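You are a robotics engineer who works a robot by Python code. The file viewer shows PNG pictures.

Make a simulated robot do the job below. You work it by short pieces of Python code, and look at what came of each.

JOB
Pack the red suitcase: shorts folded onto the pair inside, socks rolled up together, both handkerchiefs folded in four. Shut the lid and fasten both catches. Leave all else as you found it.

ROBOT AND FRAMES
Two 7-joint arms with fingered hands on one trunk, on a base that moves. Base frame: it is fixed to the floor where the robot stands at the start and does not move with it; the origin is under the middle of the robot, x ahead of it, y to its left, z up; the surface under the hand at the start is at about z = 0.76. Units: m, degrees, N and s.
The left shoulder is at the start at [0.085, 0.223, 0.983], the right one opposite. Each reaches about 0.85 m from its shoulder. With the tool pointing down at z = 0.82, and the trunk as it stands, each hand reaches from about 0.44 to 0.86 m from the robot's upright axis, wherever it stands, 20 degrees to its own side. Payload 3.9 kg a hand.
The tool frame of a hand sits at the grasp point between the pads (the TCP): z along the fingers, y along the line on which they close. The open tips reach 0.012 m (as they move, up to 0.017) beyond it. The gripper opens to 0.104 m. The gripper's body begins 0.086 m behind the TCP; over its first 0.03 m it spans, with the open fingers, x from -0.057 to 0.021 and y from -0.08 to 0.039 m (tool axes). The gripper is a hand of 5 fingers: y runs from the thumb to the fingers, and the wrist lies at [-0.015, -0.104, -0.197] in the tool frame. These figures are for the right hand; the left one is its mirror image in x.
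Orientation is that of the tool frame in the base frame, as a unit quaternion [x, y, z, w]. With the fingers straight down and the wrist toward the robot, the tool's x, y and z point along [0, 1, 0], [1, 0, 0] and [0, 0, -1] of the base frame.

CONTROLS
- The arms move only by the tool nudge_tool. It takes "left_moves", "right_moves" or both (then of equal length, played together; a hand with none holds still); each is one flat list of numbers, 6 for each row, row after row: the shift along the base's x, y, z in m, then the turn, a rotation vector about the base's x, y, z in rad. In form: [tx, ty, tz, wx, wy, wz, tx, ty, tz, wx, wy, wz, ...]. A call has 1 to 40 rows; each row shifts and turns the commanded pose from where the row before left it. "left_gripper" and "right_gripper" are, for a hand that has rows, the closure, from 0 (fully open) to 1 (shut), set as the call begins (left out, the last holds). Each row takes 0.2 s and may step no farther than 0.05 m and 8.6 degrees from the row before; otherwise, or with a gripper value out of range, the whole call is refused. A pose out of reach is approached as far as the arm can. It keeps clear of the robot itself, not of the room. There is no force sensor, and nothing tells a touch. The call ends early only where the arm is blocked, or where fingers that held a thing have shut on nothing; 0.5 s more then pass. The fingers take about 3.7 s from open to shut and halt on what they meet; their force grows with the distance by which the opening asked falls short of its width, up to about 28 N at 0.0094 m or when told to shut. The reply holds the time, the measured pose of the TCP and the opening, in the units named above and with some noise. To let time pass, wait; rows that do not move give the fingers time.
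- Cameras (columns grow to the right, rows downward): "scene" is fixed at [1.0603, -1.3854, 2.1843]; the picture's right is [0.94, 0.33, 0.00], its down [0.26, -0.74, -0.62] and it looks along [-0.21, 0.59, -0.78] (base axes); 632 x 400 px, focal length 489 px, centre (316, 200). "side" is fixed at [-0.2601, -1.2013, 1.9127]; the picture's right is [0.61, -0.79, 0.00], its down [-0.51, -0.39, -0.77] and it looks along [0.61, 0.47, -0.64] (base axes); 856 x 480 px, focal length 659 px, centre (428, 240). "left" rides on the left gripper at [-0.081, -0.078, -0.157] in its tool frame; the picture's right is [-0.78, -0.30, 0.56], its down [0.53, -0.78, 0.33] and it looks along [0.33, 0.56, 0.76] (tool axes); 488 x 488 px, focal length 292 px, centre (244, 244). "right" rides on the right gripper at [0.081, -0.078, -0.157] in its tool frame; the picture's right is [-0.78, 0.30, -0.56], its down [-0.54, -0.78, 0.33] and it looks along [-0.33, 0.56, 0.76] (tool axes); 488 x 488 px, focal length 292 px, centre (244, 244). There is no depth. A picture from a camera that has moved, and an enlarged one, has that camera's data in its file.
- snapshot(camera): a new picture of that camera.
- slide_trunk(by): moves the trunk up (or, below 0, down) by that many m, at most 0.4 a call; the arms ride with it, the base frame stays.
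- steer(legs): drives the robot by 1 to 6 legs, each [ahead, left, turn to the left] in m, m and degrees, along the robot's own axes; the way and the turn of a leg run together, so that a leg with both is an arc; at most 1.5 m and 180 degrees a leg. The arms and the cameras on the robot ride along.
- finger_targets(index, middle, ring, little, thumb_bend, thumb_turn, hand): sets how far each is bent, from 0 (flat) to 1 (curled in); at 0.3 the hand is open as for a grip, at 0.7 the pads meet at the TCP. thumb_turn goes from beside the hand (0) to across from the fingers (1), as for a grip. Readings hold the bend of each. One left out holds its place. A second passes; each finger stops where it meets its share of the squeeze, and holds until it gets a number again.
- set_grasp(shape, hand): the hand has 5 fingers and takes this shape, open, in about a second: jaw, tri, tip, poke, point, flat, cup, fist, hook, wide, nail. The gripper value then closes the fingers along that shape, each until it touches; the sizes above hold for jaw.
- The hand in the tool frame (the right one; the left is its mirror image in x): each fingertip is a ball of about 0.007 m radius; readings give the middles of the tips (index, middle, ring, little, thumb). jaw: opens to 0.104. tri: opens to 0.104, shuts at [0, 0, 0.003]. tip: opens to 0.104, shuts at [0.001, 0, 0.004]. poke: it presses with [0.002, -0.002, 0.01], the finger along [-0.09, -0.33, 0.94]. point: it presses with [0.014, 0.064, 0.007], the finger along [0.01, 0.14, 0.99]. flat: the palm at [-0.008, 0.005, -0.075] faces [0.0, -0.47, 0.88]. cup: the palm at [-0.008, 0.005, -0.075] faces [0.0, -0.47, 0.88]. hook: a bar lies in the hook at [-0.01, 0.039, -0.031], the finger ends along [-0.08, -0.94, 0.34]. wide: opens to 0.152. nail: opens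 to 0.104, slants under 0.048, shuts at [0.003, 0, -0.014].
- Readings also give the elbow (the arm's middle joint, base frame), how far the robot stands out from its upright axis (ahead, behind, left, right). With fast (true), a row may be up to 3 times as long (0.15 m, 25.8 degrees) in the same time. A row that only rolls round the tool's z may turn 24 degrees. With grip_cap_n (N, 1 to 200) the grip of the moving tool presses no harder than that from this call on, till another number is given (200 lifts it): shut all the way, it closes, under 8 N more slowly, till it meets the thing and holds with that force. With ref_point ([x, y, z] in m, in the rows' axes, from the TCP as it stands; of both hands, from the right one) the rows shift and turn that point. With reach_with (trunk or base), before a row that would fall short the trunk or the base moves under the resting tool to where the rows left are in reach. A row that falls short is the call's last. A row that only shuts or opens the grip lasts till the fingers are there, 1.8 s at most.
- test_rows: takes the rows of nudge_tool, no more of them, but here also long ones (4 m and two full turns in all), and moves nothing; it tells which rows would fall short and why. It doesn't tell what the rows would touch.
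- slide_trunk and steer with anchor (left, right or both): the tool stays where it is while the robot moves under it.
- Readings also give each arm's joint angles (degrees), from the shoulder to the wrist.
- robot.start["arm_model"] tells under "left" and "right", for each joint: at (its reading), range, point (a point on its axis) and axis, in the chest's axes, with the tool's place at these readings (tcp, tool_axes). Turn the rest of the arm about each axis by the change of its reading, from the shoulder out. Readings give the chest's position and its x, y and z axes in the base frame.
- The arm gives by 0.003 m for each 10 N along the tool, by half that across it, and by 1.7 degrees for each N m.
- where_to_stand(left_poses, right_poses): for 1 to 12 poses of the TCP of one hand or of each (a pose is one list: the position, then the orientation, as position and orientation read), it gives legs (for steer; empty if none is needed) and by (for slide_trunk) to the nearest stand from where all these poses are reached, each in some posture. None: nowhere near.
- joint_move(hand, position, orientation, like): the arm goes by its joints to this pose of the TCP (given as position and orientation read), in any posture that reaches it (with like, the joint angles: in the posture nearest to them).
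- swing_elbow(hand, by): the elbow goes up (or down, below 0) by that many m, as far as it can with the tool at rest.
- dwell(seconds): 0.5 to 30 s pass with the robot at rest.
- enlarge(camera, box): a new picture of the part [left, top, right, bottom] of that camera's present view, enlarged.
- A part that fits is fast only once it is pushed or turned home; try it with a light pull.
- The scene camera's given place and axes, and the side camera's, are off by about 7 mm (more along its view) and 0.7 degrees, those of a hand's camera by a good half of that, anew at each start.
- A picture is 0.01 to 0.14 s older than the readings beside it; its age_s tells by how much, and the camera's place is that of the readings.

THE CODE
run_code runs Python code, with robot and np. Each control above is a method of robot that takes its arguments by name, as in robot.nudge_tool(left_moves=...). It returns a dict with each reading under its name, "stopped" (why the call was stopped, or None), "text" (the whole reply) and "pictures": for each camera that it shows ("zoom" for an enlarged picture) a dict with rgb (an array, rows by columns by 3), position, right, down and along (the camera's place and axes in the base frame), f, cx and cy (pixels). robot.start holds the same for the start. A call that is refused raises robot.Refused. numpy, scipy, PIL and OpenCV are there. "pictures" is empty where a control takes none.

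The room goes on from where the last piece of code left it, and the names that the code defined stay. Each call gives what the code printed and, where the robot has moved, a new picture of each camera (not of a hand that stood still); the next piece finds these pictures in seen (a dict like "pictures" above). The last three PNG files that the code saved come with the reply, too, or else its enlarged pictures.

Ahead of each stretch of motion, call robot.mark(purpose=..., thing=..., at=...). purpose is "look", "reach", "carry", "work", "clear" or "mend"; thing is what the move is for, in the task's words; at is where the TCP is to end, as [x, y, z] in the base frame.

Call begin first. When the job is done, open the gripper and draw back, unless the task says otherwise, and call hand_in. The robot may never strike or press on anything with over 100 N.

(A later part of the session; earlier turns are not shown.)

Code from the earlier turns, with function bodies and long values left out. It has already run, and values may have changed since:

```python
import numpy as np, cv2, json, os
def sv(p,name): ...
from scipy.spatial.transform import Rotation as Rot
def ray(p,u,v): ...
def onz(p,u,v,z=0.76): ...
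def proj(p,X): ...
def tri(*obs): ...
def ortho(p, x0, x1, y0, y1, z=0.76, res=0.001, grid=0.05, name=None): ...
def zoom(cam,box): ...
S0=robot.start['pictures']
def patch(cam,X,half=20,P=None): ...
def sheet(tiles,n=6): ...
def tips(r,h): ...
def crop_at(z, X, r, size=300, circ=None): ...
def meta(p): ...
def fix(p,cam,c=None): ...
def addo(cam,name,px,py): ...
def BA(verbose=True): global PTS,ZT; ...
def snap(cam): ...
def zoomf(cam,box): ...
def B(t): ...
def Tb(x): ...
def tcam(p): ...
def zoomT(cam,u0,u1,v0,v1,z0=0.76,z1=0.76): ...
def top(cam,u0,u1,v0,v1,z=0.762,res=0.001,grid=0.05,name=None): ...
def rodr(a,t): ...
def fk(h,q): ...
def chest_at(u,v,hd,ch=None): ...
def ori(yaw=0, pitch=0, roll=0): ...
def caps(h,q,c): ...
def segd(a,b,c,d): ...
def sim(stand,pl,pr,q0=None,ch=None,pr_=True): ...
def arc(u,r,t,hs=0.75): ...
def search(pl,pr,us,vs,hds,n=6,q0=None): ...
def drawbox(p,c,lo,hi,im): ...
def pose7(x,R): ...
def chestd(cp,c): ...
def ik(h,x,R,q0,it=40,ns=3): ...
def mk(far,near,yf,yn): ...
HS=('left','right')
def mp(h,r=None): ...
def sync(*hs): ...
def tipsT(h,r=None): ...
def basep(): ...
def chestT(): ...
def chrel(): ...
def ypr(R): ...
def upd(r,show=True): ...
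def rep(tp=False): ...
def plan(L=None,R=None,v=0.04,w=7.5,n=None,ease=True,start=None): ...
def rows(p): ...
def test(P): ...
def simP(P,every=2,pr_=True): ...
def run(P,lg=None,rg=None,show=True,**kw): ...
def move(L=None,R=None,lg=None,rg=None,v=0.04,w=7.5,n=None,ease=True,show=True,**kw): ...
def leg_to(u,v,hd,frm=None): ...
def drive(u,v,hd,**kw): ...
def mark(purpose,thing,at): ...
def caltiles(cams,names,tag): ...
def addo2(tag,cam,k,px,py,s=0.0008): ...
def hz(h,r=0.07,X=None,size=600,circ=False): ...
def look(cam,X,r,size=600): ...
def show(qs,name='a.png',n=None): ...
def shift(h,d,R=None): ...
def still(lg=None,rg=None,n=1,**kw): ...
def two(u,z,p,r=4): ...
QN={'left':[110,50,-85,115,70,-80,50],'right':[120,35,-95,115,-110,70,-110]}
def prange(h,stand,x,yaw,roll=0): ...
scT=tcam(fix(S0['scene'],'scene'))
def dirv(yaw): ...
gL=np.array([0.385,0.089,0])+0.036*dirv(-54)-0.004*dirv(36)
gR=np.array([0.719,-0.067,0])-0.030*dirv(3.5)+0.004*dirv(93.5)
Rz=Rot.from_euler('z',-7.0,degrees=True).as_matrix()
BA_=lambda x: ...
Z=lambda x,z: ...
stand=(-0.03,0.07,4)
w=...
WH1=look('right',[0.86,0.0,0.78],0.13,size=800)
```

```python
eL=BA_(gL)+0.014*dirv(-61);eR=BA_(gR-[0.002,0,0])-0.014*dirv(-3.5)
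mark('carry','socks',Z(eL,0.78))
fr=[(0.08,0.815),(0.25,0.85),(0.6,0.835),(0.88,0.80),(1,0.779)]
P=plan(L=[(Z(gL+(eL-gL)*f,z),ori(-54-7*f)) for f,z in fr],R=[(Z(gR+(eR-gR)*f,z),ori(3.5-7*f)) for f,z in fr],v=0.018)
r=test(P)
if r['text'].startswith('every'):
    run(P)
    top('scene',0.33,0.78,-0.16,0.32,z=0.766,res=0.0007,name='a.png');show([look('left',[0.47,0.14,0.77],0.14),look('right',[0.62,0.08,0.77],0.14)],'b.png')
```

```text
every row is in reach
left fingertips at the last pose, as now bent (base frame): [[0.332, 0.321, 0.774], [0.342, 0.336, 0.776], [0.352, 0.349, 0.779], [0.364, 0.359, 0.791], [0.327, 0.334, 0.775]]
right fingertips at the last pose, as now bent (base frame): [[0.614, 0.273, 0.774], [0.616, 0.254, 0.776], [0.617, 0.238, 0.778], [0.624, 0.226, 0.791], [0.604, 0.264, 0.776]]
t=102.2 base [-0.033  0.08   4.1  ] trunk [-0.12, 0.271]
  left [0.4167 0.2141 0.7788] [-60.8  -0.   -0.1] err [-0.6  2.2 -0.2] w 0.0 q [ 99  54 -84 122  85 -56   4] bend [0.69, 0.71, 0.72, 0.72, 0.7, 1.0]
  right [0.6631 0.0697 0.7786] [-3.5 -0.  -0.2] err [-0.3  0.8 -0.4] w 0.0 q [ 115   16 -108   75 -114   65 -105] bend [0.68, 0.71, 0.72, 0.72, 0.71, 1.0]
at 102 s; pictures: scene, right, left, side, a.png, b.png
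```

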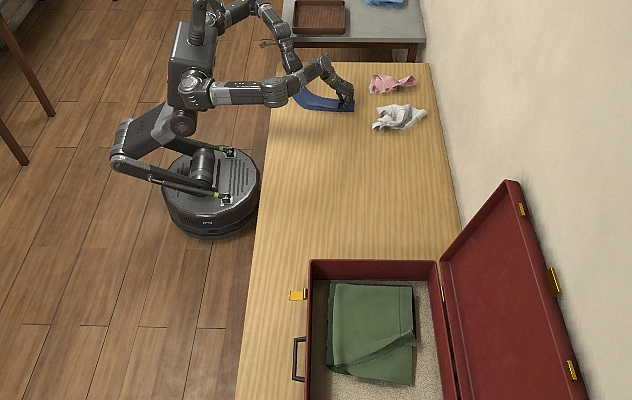

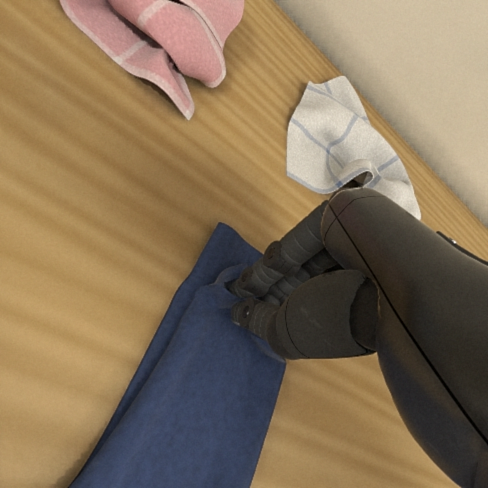

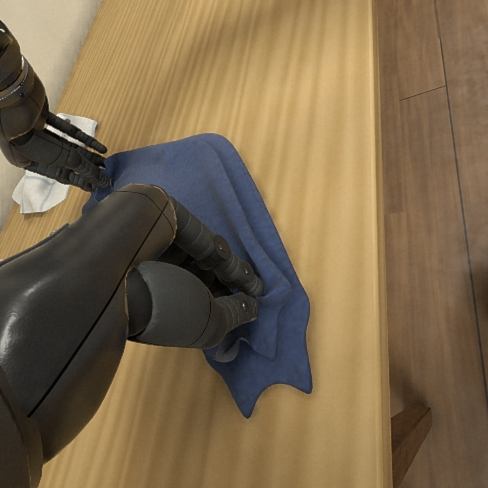

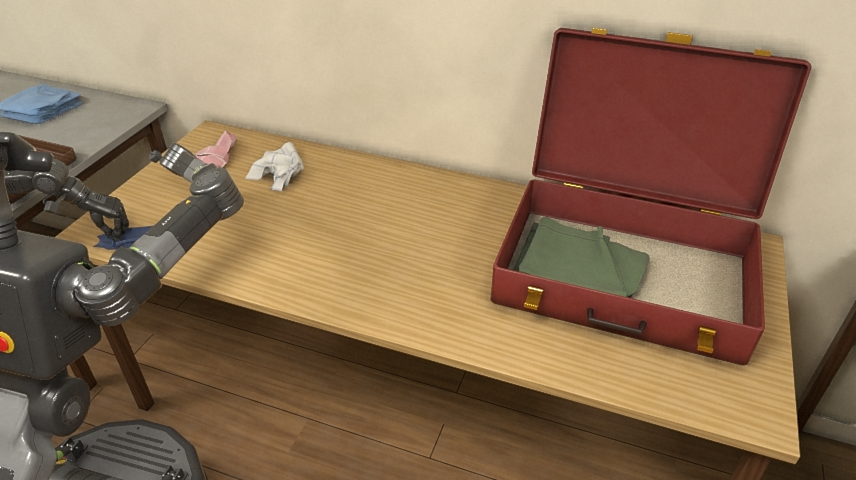

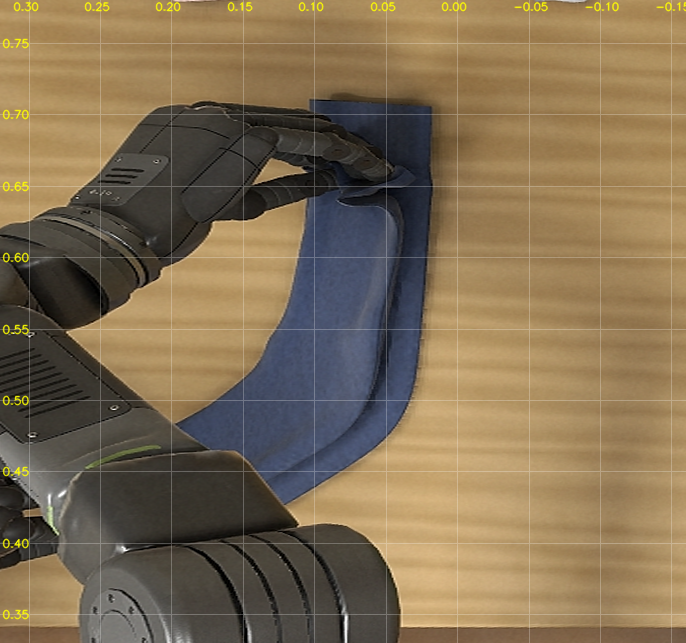

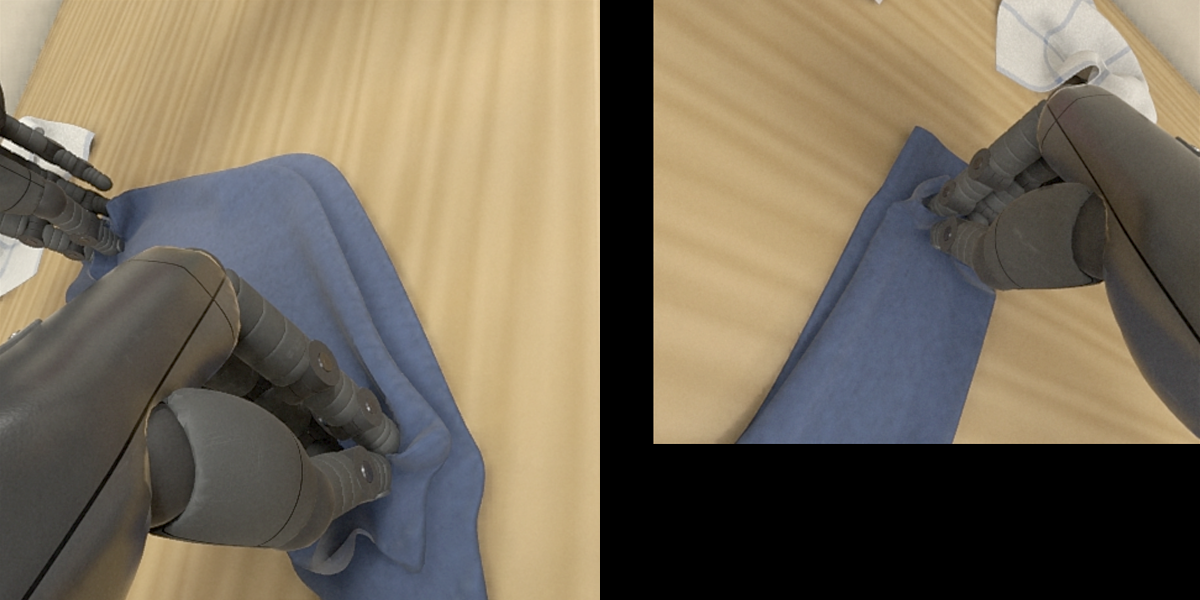

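```python
mark('clear','socks',Z(eL,0.83))
fL=BA_(gL)-0.002*dirv(-61);fR=BA_(gR)+0.001*dirv(-3.5)
move(L=[(Z(fL,0.7785),ori(-61))],R=[(Z(fR,0.7785),ori(-3.5))],lg=0.64,rg=0.64,n=7,ease=False)
P=plan(L=[(Z(fL,0.80),ori(-61)),(Z(fL,0.825)-0.012*dirv(-61),ori(-61,10))],R=[(Z(fR,0.82),ori(-3.5)),([0.62,-0.06,0.89],ori(8))],v=0.03)
run(P)
top('scene',0.33,0.78,-0.16,0.32,z=0.766,res=0.0007,name='a.png');show([look('left',[0.45,0.17,0.77],0.12),look('right',[0.62,0.08,0.77],0.14)],'b.png')
```

```text
t=104.8 base [-0.033  0.08   4.1  ] trunk [-0.12, 0.271]
  left [0.4087 0.2272 0.7781] [-60.8  -0.   -0.1] err [-0.7  1.3 -0.4] w 0.0378 q [ 98  57 -84 124  86 -55   2] bend [0.55, 0.56, 0.56, 0.56, 0.55, 1.0]
  right [0.6808 0.0692 0.778 ] [-3.5 -0.  -0.2] err [ 0.5  1.4 -0.5] w 0.0357 q [ 114   15 -107   69 -112   64 -108] bend [0.56, 0.55, 0.56, 0.56, 0.56, 1.0]
t=106.9 base [-0.033  0.08   4.2  ] trunk [-0.12, 0.271]
  left [0.4031 0.2367 0.8243] [-61.    9.9  -0.1] err [-0.5  0.4 -0.7] w 0.0378 q [ 97  65 -78 127  93 -49  -4] bend [0.55, 0.56, 0.56, 0.56, 0.55, 1.0]
  right [ 0.6203 -0.0595  0.8895] [7.9 0.2 0.1] err [ 0.3  0.5 -0.5] w 0.0357 q [ 126   42 -102   94 -103   66 -128] bend [0.55, 0.55, 0.56, 0.56, 0.56, 1.0]
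at 107 s; pictures: scene, right, left, side, a.png, b.png
```

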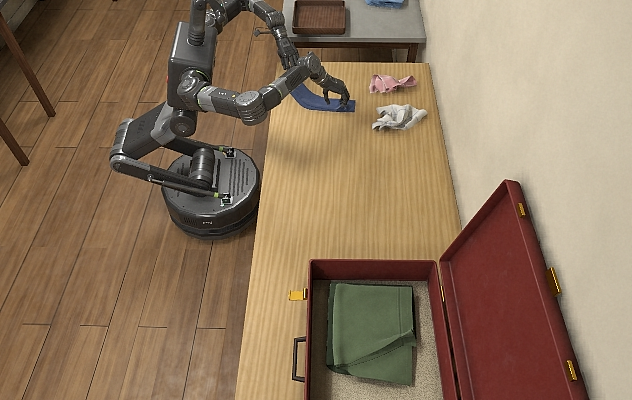

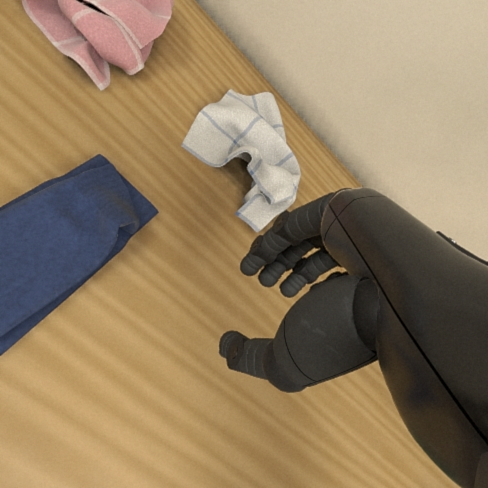

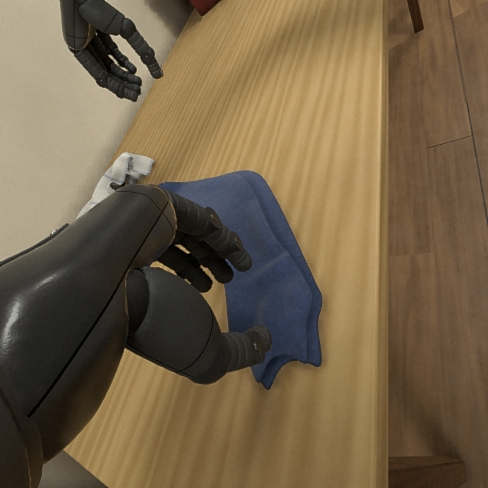

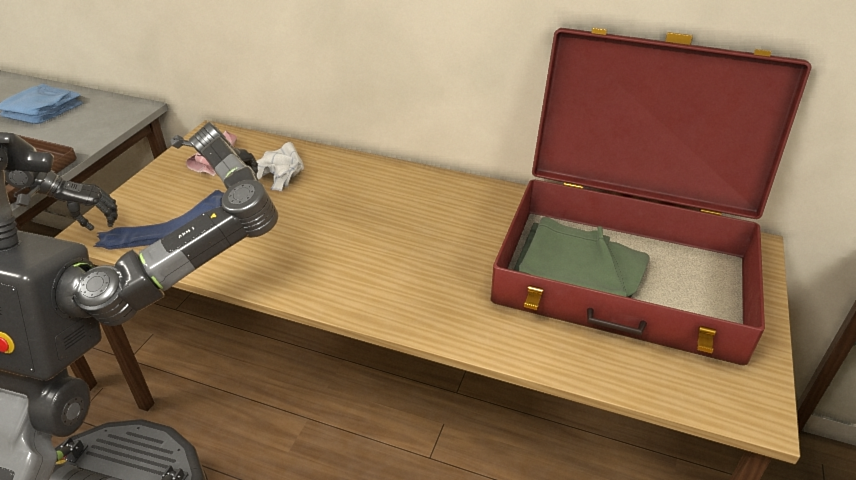

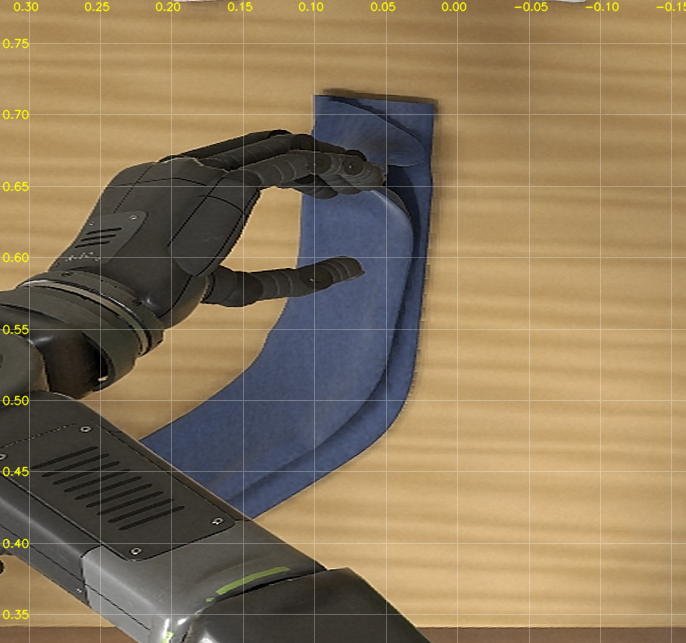

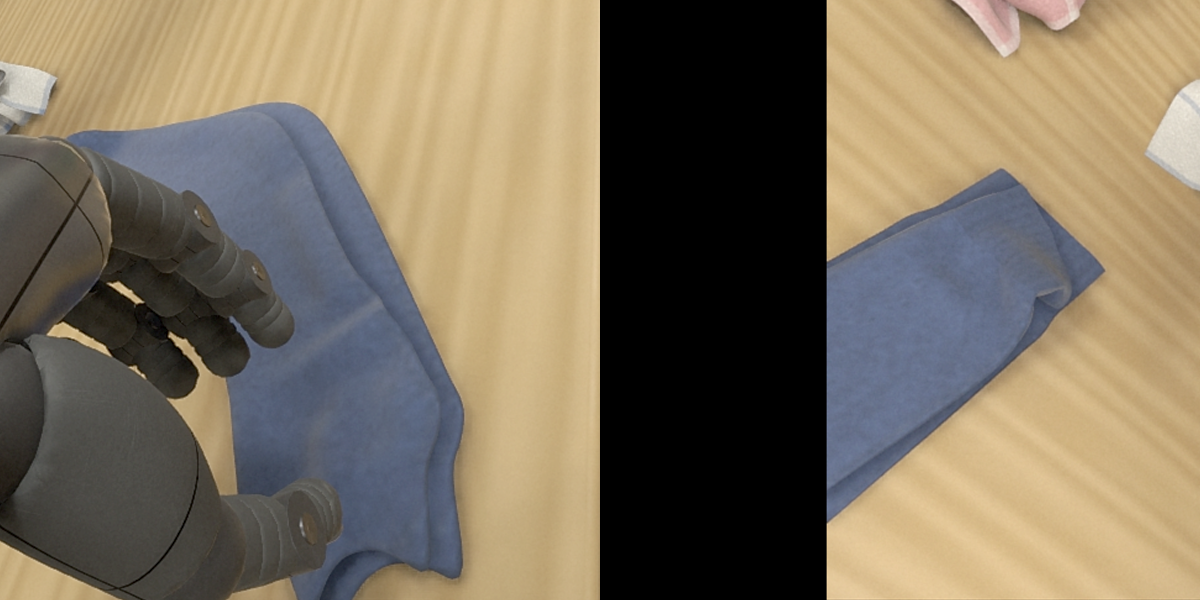

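```python
def sockmap(cam,c,yaw,z=0.768,back=0.08,ahead=0.16,half=0.08,res=0.0004,P=None):
    # picture: up = along yaw from c; grid each 2 cm
    c=np.array([c[0],c[1],0.]);e=dirv(yaw);l=dirv(yaw+90)
    cs=np.array([c+a*e+b*l for a in(-back,ahead) for b in(-half,half)])
    p=P or zoomT(cam,cs[:,0].min(),cs[:,0].max(),cs[:,1].min(),cs[:,1].max(),z,z)
    M=np.array([e,l,[0,0,1]]);q=dict(p);q['position']=M@(p['position']-c)
    for k in('right','down','along'): q[k]=M@p[k]
    im=ortho(q,-back,ahead,-half,half,z=z,res=res,grid=0.02)
    return np.clip(255*(im/255.)**0.75,0,255).astype(np.uint8)
C0=np.array([0.397,0.258,0])
show([sockmap(c,C0,-60) for c in('left','side','scene')])
sv(look('side',mp('left')[0]+[0,0.02,0.03],0.1),'b.png')
```

```text
at 107 s; pictures: a.png, b.png
```

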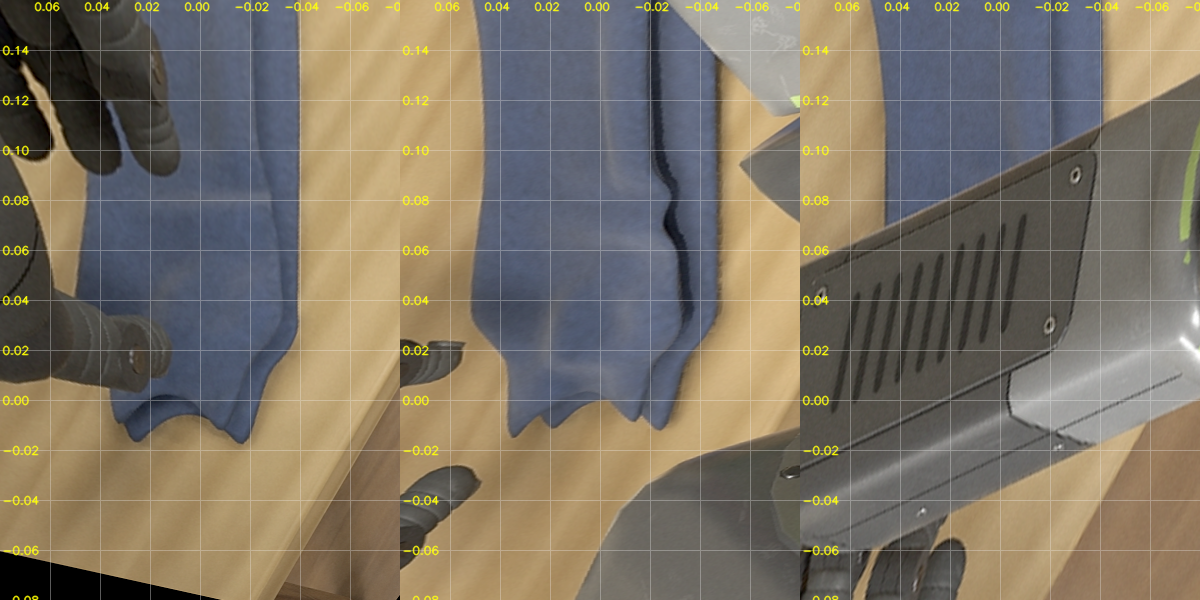

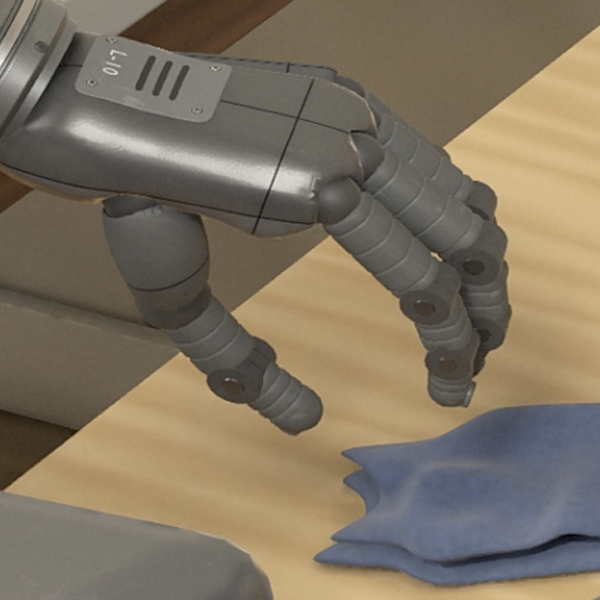

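```python
def SP(s,z,p,l=0.0,c=None,yaw=None,roll=0):
    c=C0 if c is None else c;yaw=YW if yaw is None else yaw
    return (Z(c+s*dirv(yaw)+l*dirv(yaw+90),z),ori(yaw,p,roll))
YW=-60
def sl(X,c=None,yaw=None):
    c=C0 if c is None else c;yaw=YW if yaw is None else yaw
    X=np.asarray(X);d=X-Z(c,0);return np.stack([d@dirv(yaw),d@dirv(yaw+90),X[...,2]],-1)
mark('reach','socks',SP(0.015,0.772,5)[0])
P=plan(L=[SP(0.014,0.80,6),SP(0.014,0.79,5)],R=[([0.55,-0.19,0.90],ori(10)),([0.47,-0.29,0.90],ori(12))],v=0.04)
run(P,show=False)
move(L=[SP(0.014,0.7715,5)],v=0.01);print(sl(tipsT('left')))
X=SP(0.03,0.79,0)[0];q=[look('side',X,0.08,400),look('left',X,0.07,400),look('scene',X,0.08,400)]
move(L=[SP(0.028,0.772,4)],lg=1,n=8,ease=False);print(sl(tipsT('left')))
show(q+[look('side',X,0.08,400),look('left',X,0.07,400),look('scene',X,0.08,400)],n=3)
```

```text
t=110.7 base [-0.033  0.08   4.1  ] trunk [-0.12, 0.271]
  left [0.4033 0.2471 0.7741] [-60.1   5.3   0.2] err [-0.7  1.2  2.6] w 0.0378 q [ 94  64 -83 126  87 -48  -3] bend [0.55, 0.56, 0.56, 0.56, 0.55, 1.0]
  right [ 0.4702 -0.2897  0.8997] [12. -0.  0.] err [ 0.2  0.3 -0.3] w 0.0357 q [ 134   89  -98  115  -93   74 -160] bend [0.55, 0.55, 0.56, 0.56, 0.56, 1.0]
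[[ 0.0389 -0.0065  0.7721]
 [ 0.0389  0.0109  0.7721]
 [ 0.0389  0.0274  0.7772]
 [ 0.0393  0.0423  0.7891]
 [-0.0141 -0.0002  0.7688]]
t=112.8 base [-0.033  0.08   4.2  ] trunk [-0.12, 0.271]
  left [0.4113 0.2348 0.7741] [-60.1   4.4   0.2] err [0.3 1.  2.1] w 0.0 q [ 95  61 -83 125  85 -50  -1] bend [0.7, 0.71, 0.72, 0.72, 0.7, 1.0]
  right [ 0.4708 -0.2894  0.8997] [12.  -0.1 -0.1] err [ 0.8  0.6 -0.3] w 0.0357 q [ 134   88  -98  115  -93   74 -160] bend [0.55, 0.55, 0.56, 0.56, 0.56, 1.0]
[[ 0.0273 -0.0085  0.7707]
 [ 0.0317  0.0106  0.7702]
 [ 0.028   0.0283  0.7748]
 [ 0.0279  0.0434  0.786 ]
 [ 0.0164  0.001   0.7692]]
at 113 s; pictures: scene, right, left, side, a.png
```

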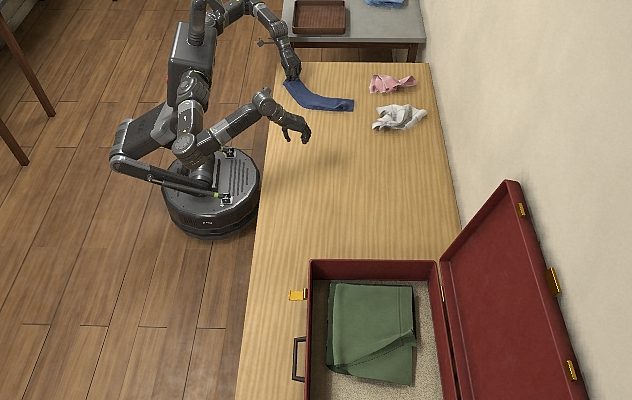

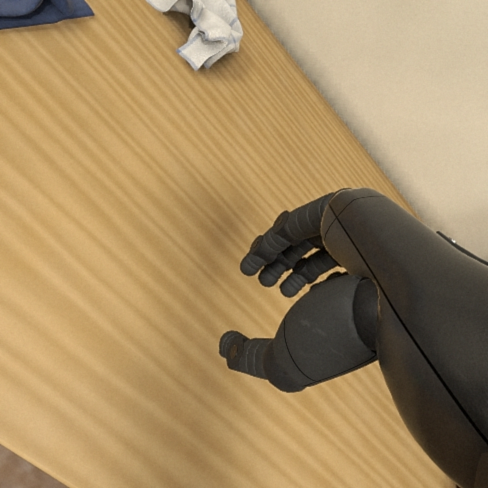

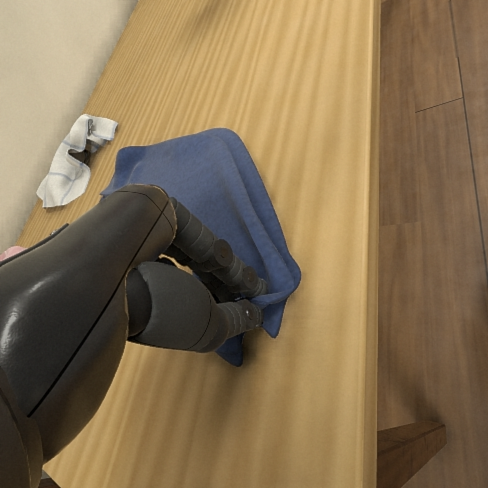

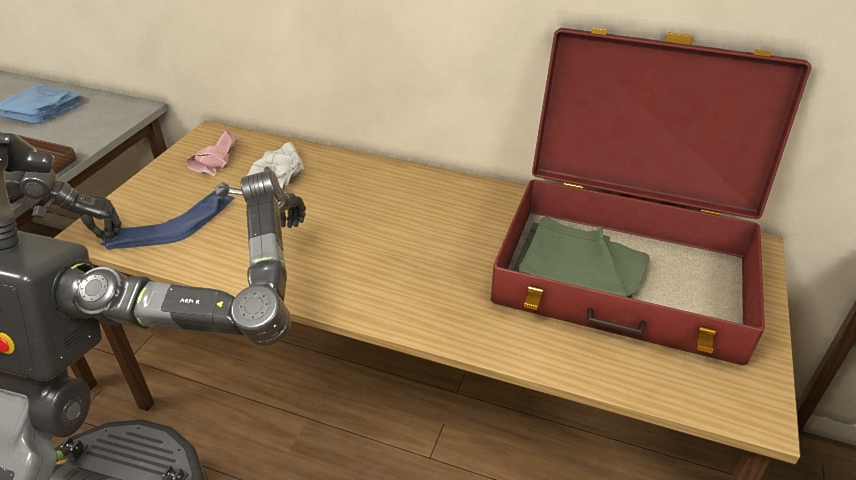

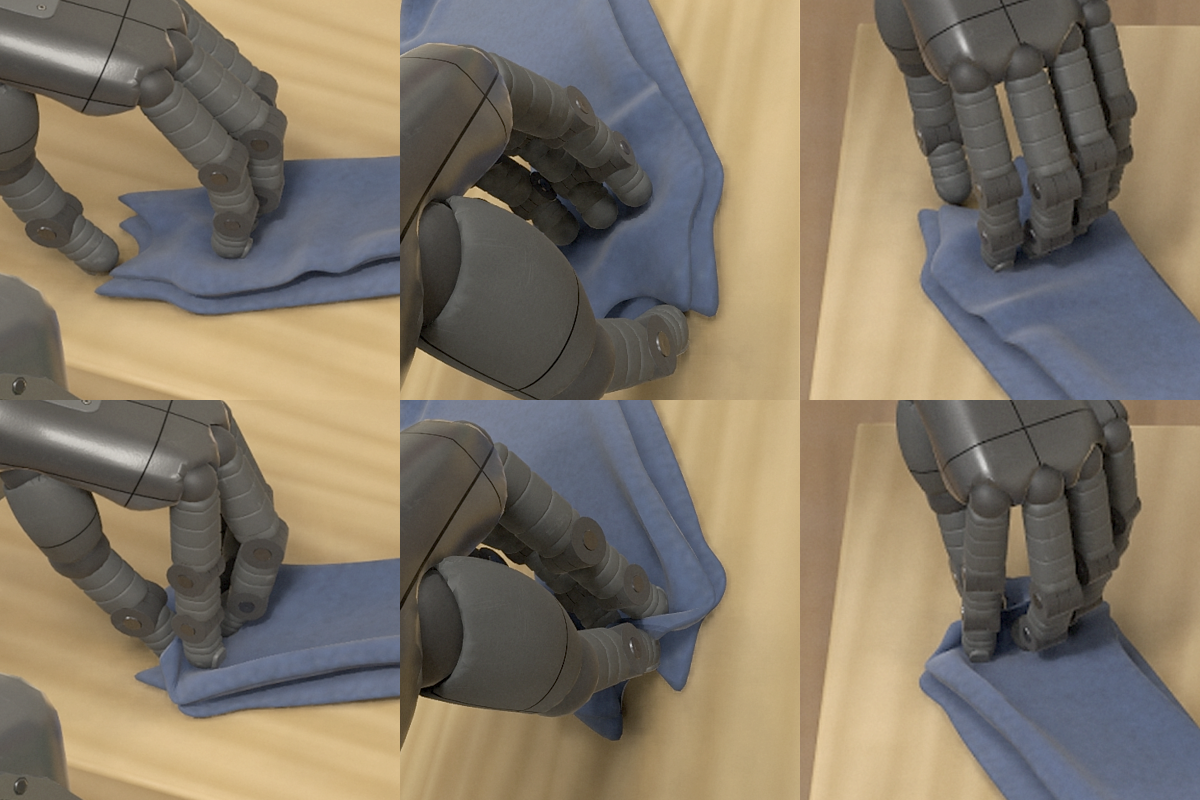

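```python
mark('work','socks',SP(0.07,0.79,0)[0])
def views(X,r=0.08,cams=('side','left','scene'),size=400): return [look(c,X,r if c in('side','scene') else r*0.9,size) for c in cams]
P=plan(L=[SP(0.032,0.795,-10),SP(0.048,0.803,-32)],v=0.012);test(P);run(P)
show(views(SP(0.045,0.785,0)[0]))
```

```text
every row is in reach
left fingertips at the last pose, as now bent (base frame): [[0.33, 0.33, 0.799], [0.343, 0.34, 0.798], [0.354, 0.354, 0.803], [0.37, 0.361, 0.813], [0.329, 0.342, 0.805]]
t=114.7 base [-0.033  0.08   4.2  ] trunk [-0.12, 0.271]
  left [0.42   0.2178 0.8038] [-60.  -31.9   0.2] err [-1.   1.3  0.8] w 0.0 q [111  32 -90 105  95 -87   9] bend [0.7, 0.71, 0.72, 0.72, 0.7, 1.0]
  right [ 0.4706 -0.2893  0.9   ] [12. -0.  0.] err [0.6 0.7 0. ] w 0.0357 q [ 134   89  -98  115  -92   74 -160] bend [0.55, 0.55, 0.56, 0.56, 0.56, 1.0]
at 115 s; pictures: scene, left, side, a.png
```

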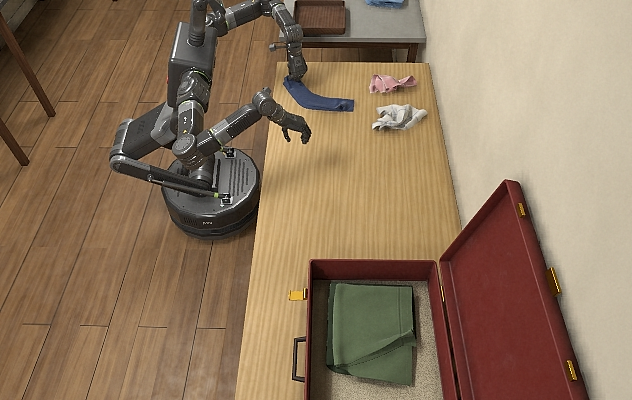

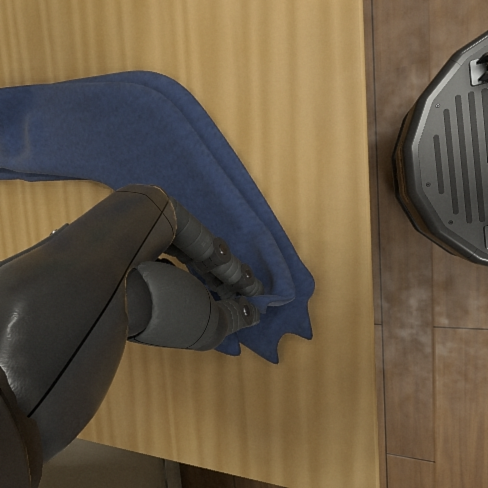

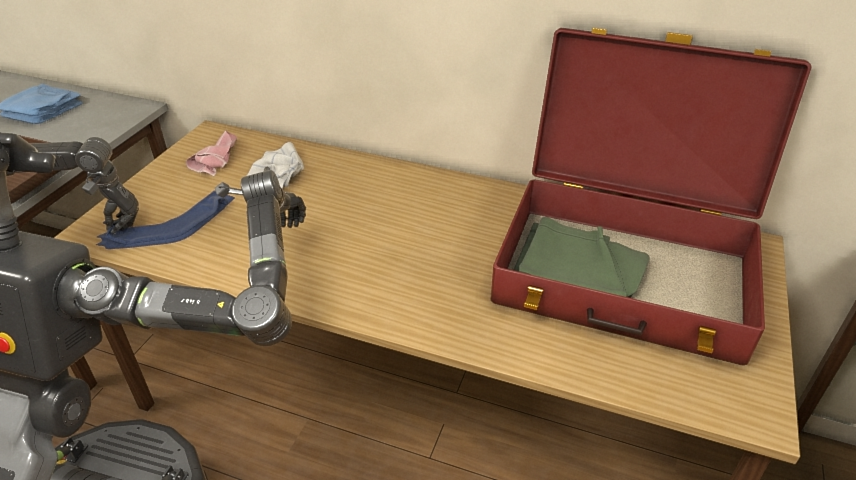

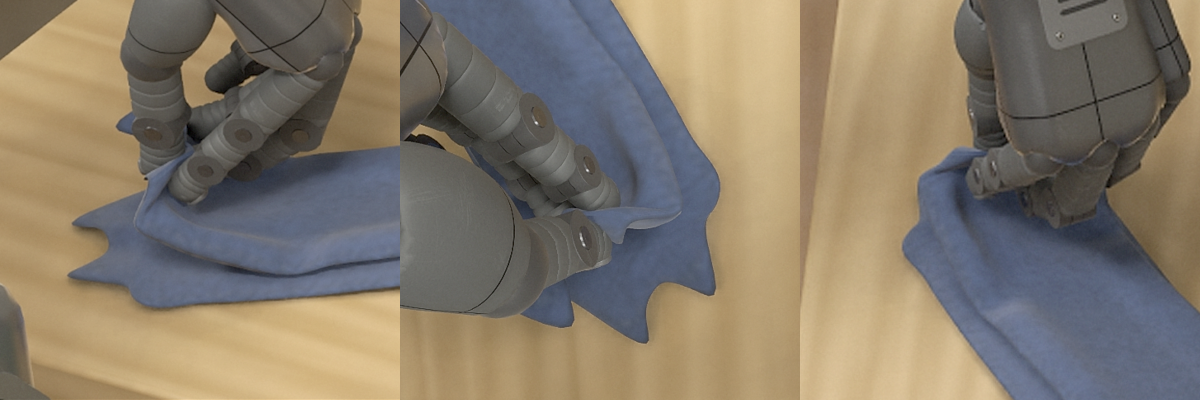

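```python
move(L=[SP(0.068,0.799,-48),SP(0.080,0.790,-55)],v=0.012)
q=views(SP(0.06,0.78,0)[0])
move(L=[SP(0.086,0.794,-55),SP(0.10,0.806,-52)],lg=0.8,n=6);
show(q+views(SP(0.06,0.78,0)[0]),n=3)
```

```text
t=116.2 base [-0.033  0.08   4.1  ] trunk [-0.12, 0.271]
  left [0.4363 0.189  0.7904] [-59.6 -55.    0.4] err [-0.7  0.3  0.4] w 0.0 q [ 111   11  -98   82   99 -102    6] bend [0.7, 0.71, 0.72, 0.72, 0.7, 1.0]
  right [ 0.4705 -0.2895  0.8999] [12. -0.  0.] err [ 0.5  0.5 -0.1] w 0.0357 q [ 134   89  -98  115  -93   74 -160] bend [0.55, 0.55, 0.56, 0.56, 0.56, 1.0]
t=117.7 base [-0.033  0.08   4.1  ] trunk [-0.12, 0.271]
  left [0.4466 0.1718 0.8066] [-60.2 -51.9  -0.2] err [-0.4  0.4  0.6] w 0.0219 q [ 112   10  -96   79   99 -102    5] bend [0.62, 0.62, 0.62, 0.62, 0.62, 1.0]
  right [ 0.4707 -0.2895  0.8997] [12.  -0.1 -0.1] err [ 0.7  0.5 -0.3] w 0.0357 q [ 134   89  -98  115  -93   74 -160] bend [0.55, 0.55, 0.56, 0.56, 0.56, 1.0]
at 118 s; pictures: scene, left, side, a.png
```

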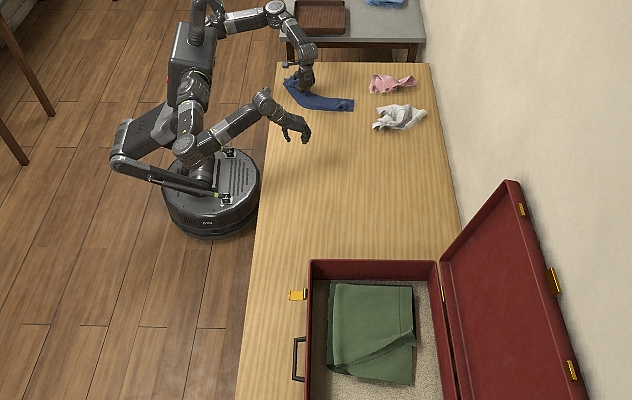

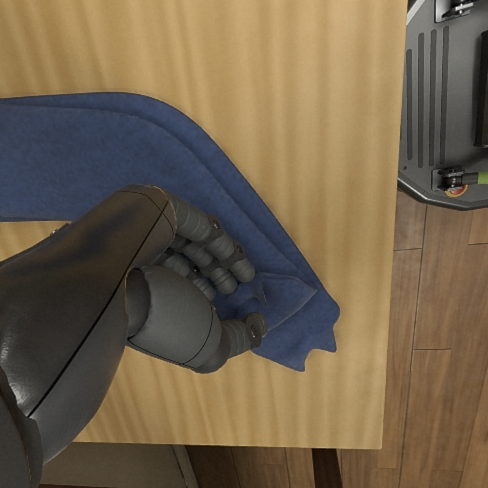

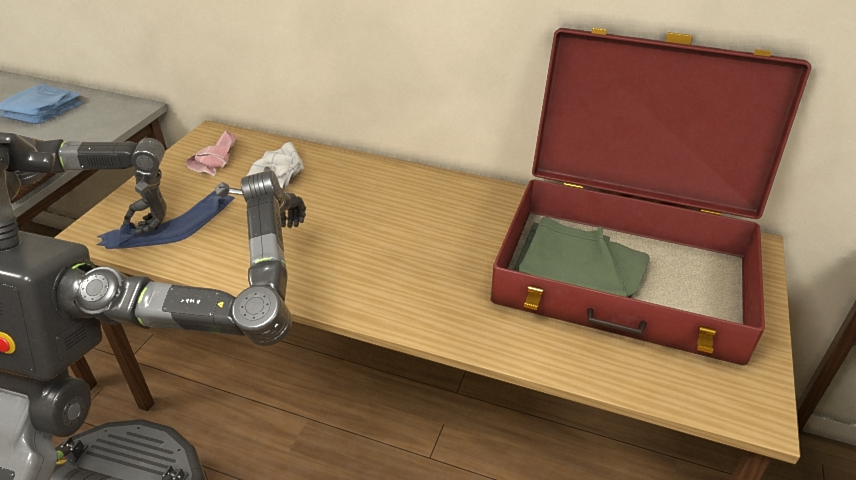

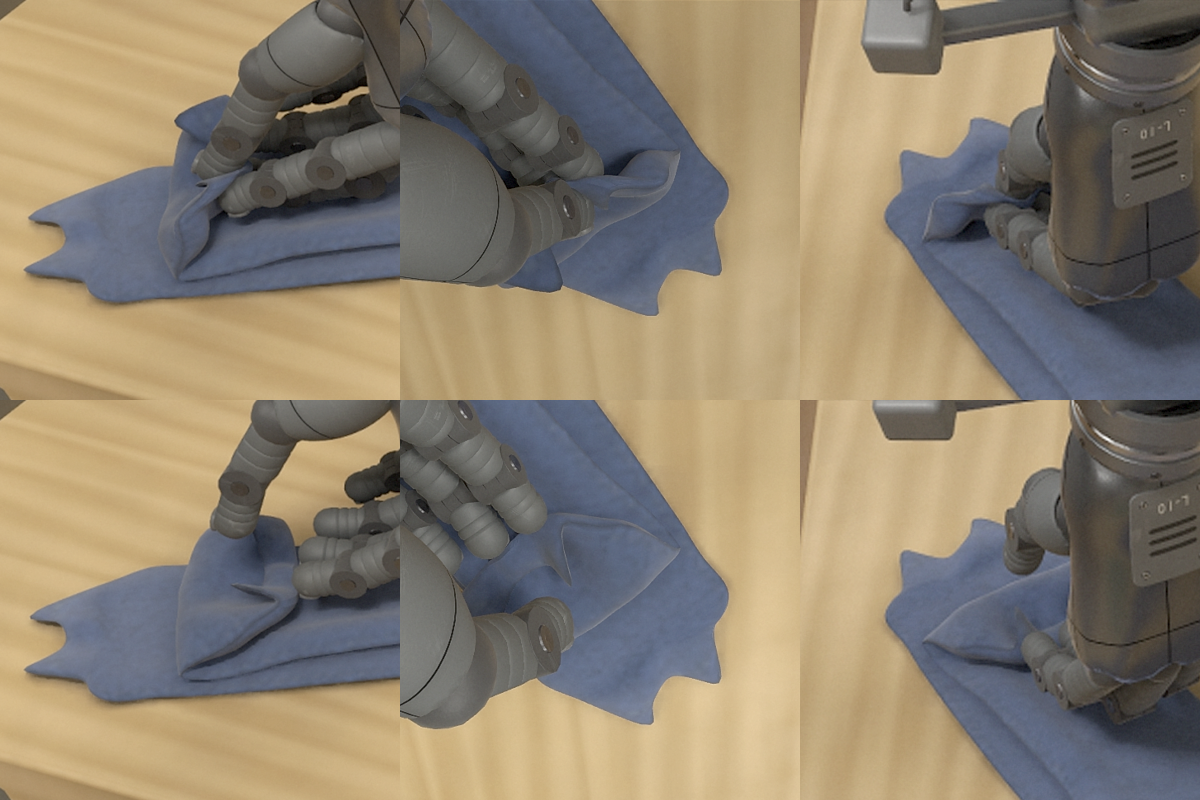

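```python
mark('reach','socks',SP(0.028,0.772,0)[0])
move(L=[SP(0.085,0.822,-35),SP(0.028,0.803,0)],lg=0.74,v=0.025)
show([sockmap(c,C0,-60,z=0.765,back=0.04,ahead=0.16) for c in('left','side','scene')])
```

```text
t=119.7 base [-0.033  0.08   4.1  ] trunk [-0.12, 0.271]
  left [0.4107 0.2349 0.8032] [-60.1   0.2   0.3] err [-0.3  1.1  0.2] w 0.0279 q [ 99  58 -80 124  89 -59   2] bend [0.59, 0.6, 0.6, 0.6, 0.59, 1.0]
  right [ 0.4705 -0.2892  0.8999] [12. -0.  0.] err [ 0.5  0.8 -0.1] w 0.0357 q [ 134   89  -98  115  -92   74 -160] bend [0.55, 0.55, 0.56, 0.56, 0.56, 1.0]
at 120 s; pictures: scene, left, side, a.png
```

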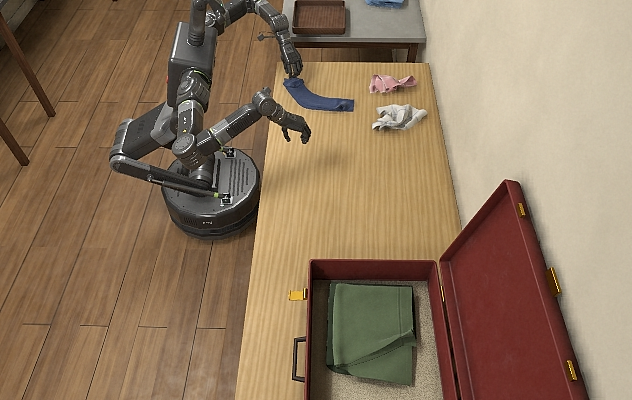

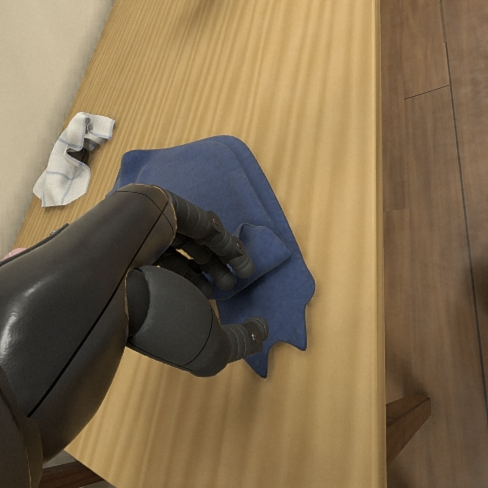

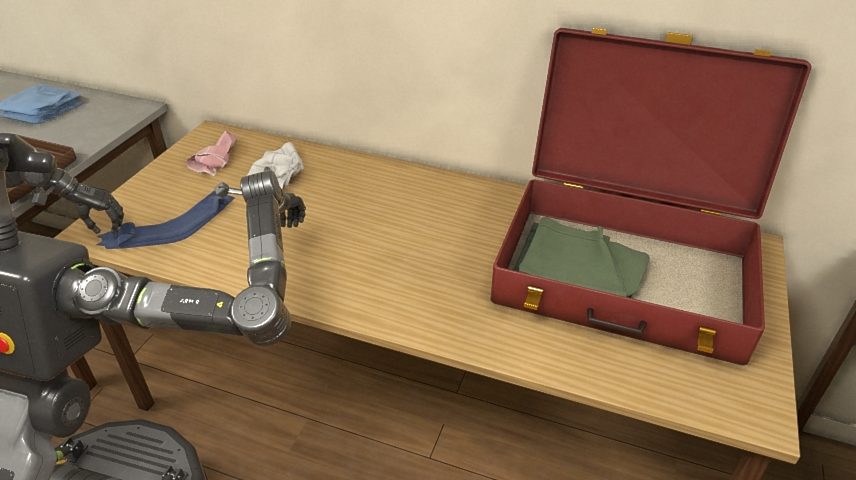

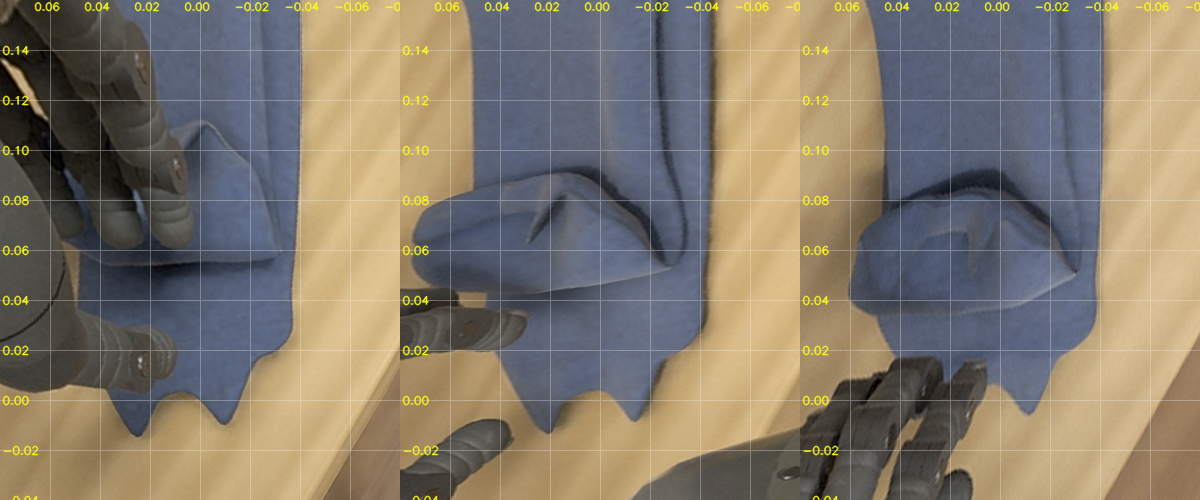

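```python
move(L=[SP(0.024,0.785,0,-0.003),SP(0.026,0.7705,0,-0.003)],v=0.012);print(sl(tipsT('left')))
X=SP(0.04,0.78,0)[0];q=views(X)
move(L=[SP(0.030,0.7705,0,-0.003)],lg=1,n=7,ease=False);print(sl(tipsT('left')))
q+=views(X)
mark('work','socks',SP(0.07,0.80,0)[0])
move(L=[SP(0.030,0.79,-5,-0.002),SP(0.042,0.808,-25,0.0)],v=0.012)
show(q+views(SP(0.05,0.785,0)[0]),n=3)
```

```text
t=121.0 base [-0.033  0.08   4.1  ] trunk [-0.12, 0.271]
  left [0.4067 0.2351 0.7723] [-60.1   0.2   0.3] err [-0.7  1.1  1.8] w 0.0282 q [ 97  58 -84 124  85 -55   2] bend [0.6, 0.6, 0.6, 0.6, 0.59, 1.0]
  right [ 0.4705 -0.2894  0.8999] [12. -0.  0.] err [ 0.5  0.6 -0.1] w 0.0357 q [ 134   89  -98  115  -92   74 -160] bend [0.55, 0.55, 0.56, 0.56, 0.56, 1.0]
[[ 0.0445 -0.0086  0.768 ]
 [ 0.045   0.0077  0.7687]
 [ 0.0464  0.0252  0.7718]
 [ 0.0473  0.0393  0.7845]
 [ 0.004  -0.0031  0.7696]]
t=124.2 base [-0.033  0.08   4.1  ] trunk [-0.12, 0.271]
  left [0.4085 0.2324 0.7728] [-60.    0.1   0.2] err [-0.9  1.9  2.3] w 0.0 q [ 97  58 -84 124  85 -55   2] bend [0.69, 0.71, 0.72, 0.72, 0.7, 1.0]
  right [ 0.4705 -0.2893  0.8999] [12. -0.  0.] err [ 0.5  0.7 -0.1] w 0.0357 q [ 134   88  -98  115  -92   74 -160] bend [0.55, 0.55, 0.56, 0.56, 0.56, 1.0]
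[[ 0.0316 -0.01    0.7687]
 [ 0.0287  0.0068  0.7693]
 [ 0.027   0.0256  0.7727]
 [ 0.029   0.0403  0.7849]
 [ 0.0189 -0.0047  0.7694]]
t=126.0 base [-0.033  0.08   4.2  ] trunk [-0.12, 0.271]
  left [0.4173 0.223  0.8089] [-59.9 -24.9   0.1] err [-0.7  1.4  0.9] w 0.0 q [109  38 -86 110  93 -83   8] bend [0.68, 0.71, 0.72, 0.72, 0.7, 1.0]
  right [ 0.4706 -0.2892  0.9   ] [12. -0.  0.] err [0.6 0.8 0. ] w 0.0357 q [ 134   89  -98  115  -92   74 -160] bend [0.55, 0.55, 0.56, 0.56, 0.56, 1.0]
at 126 s; pictures: scene, left, side, a.png
```

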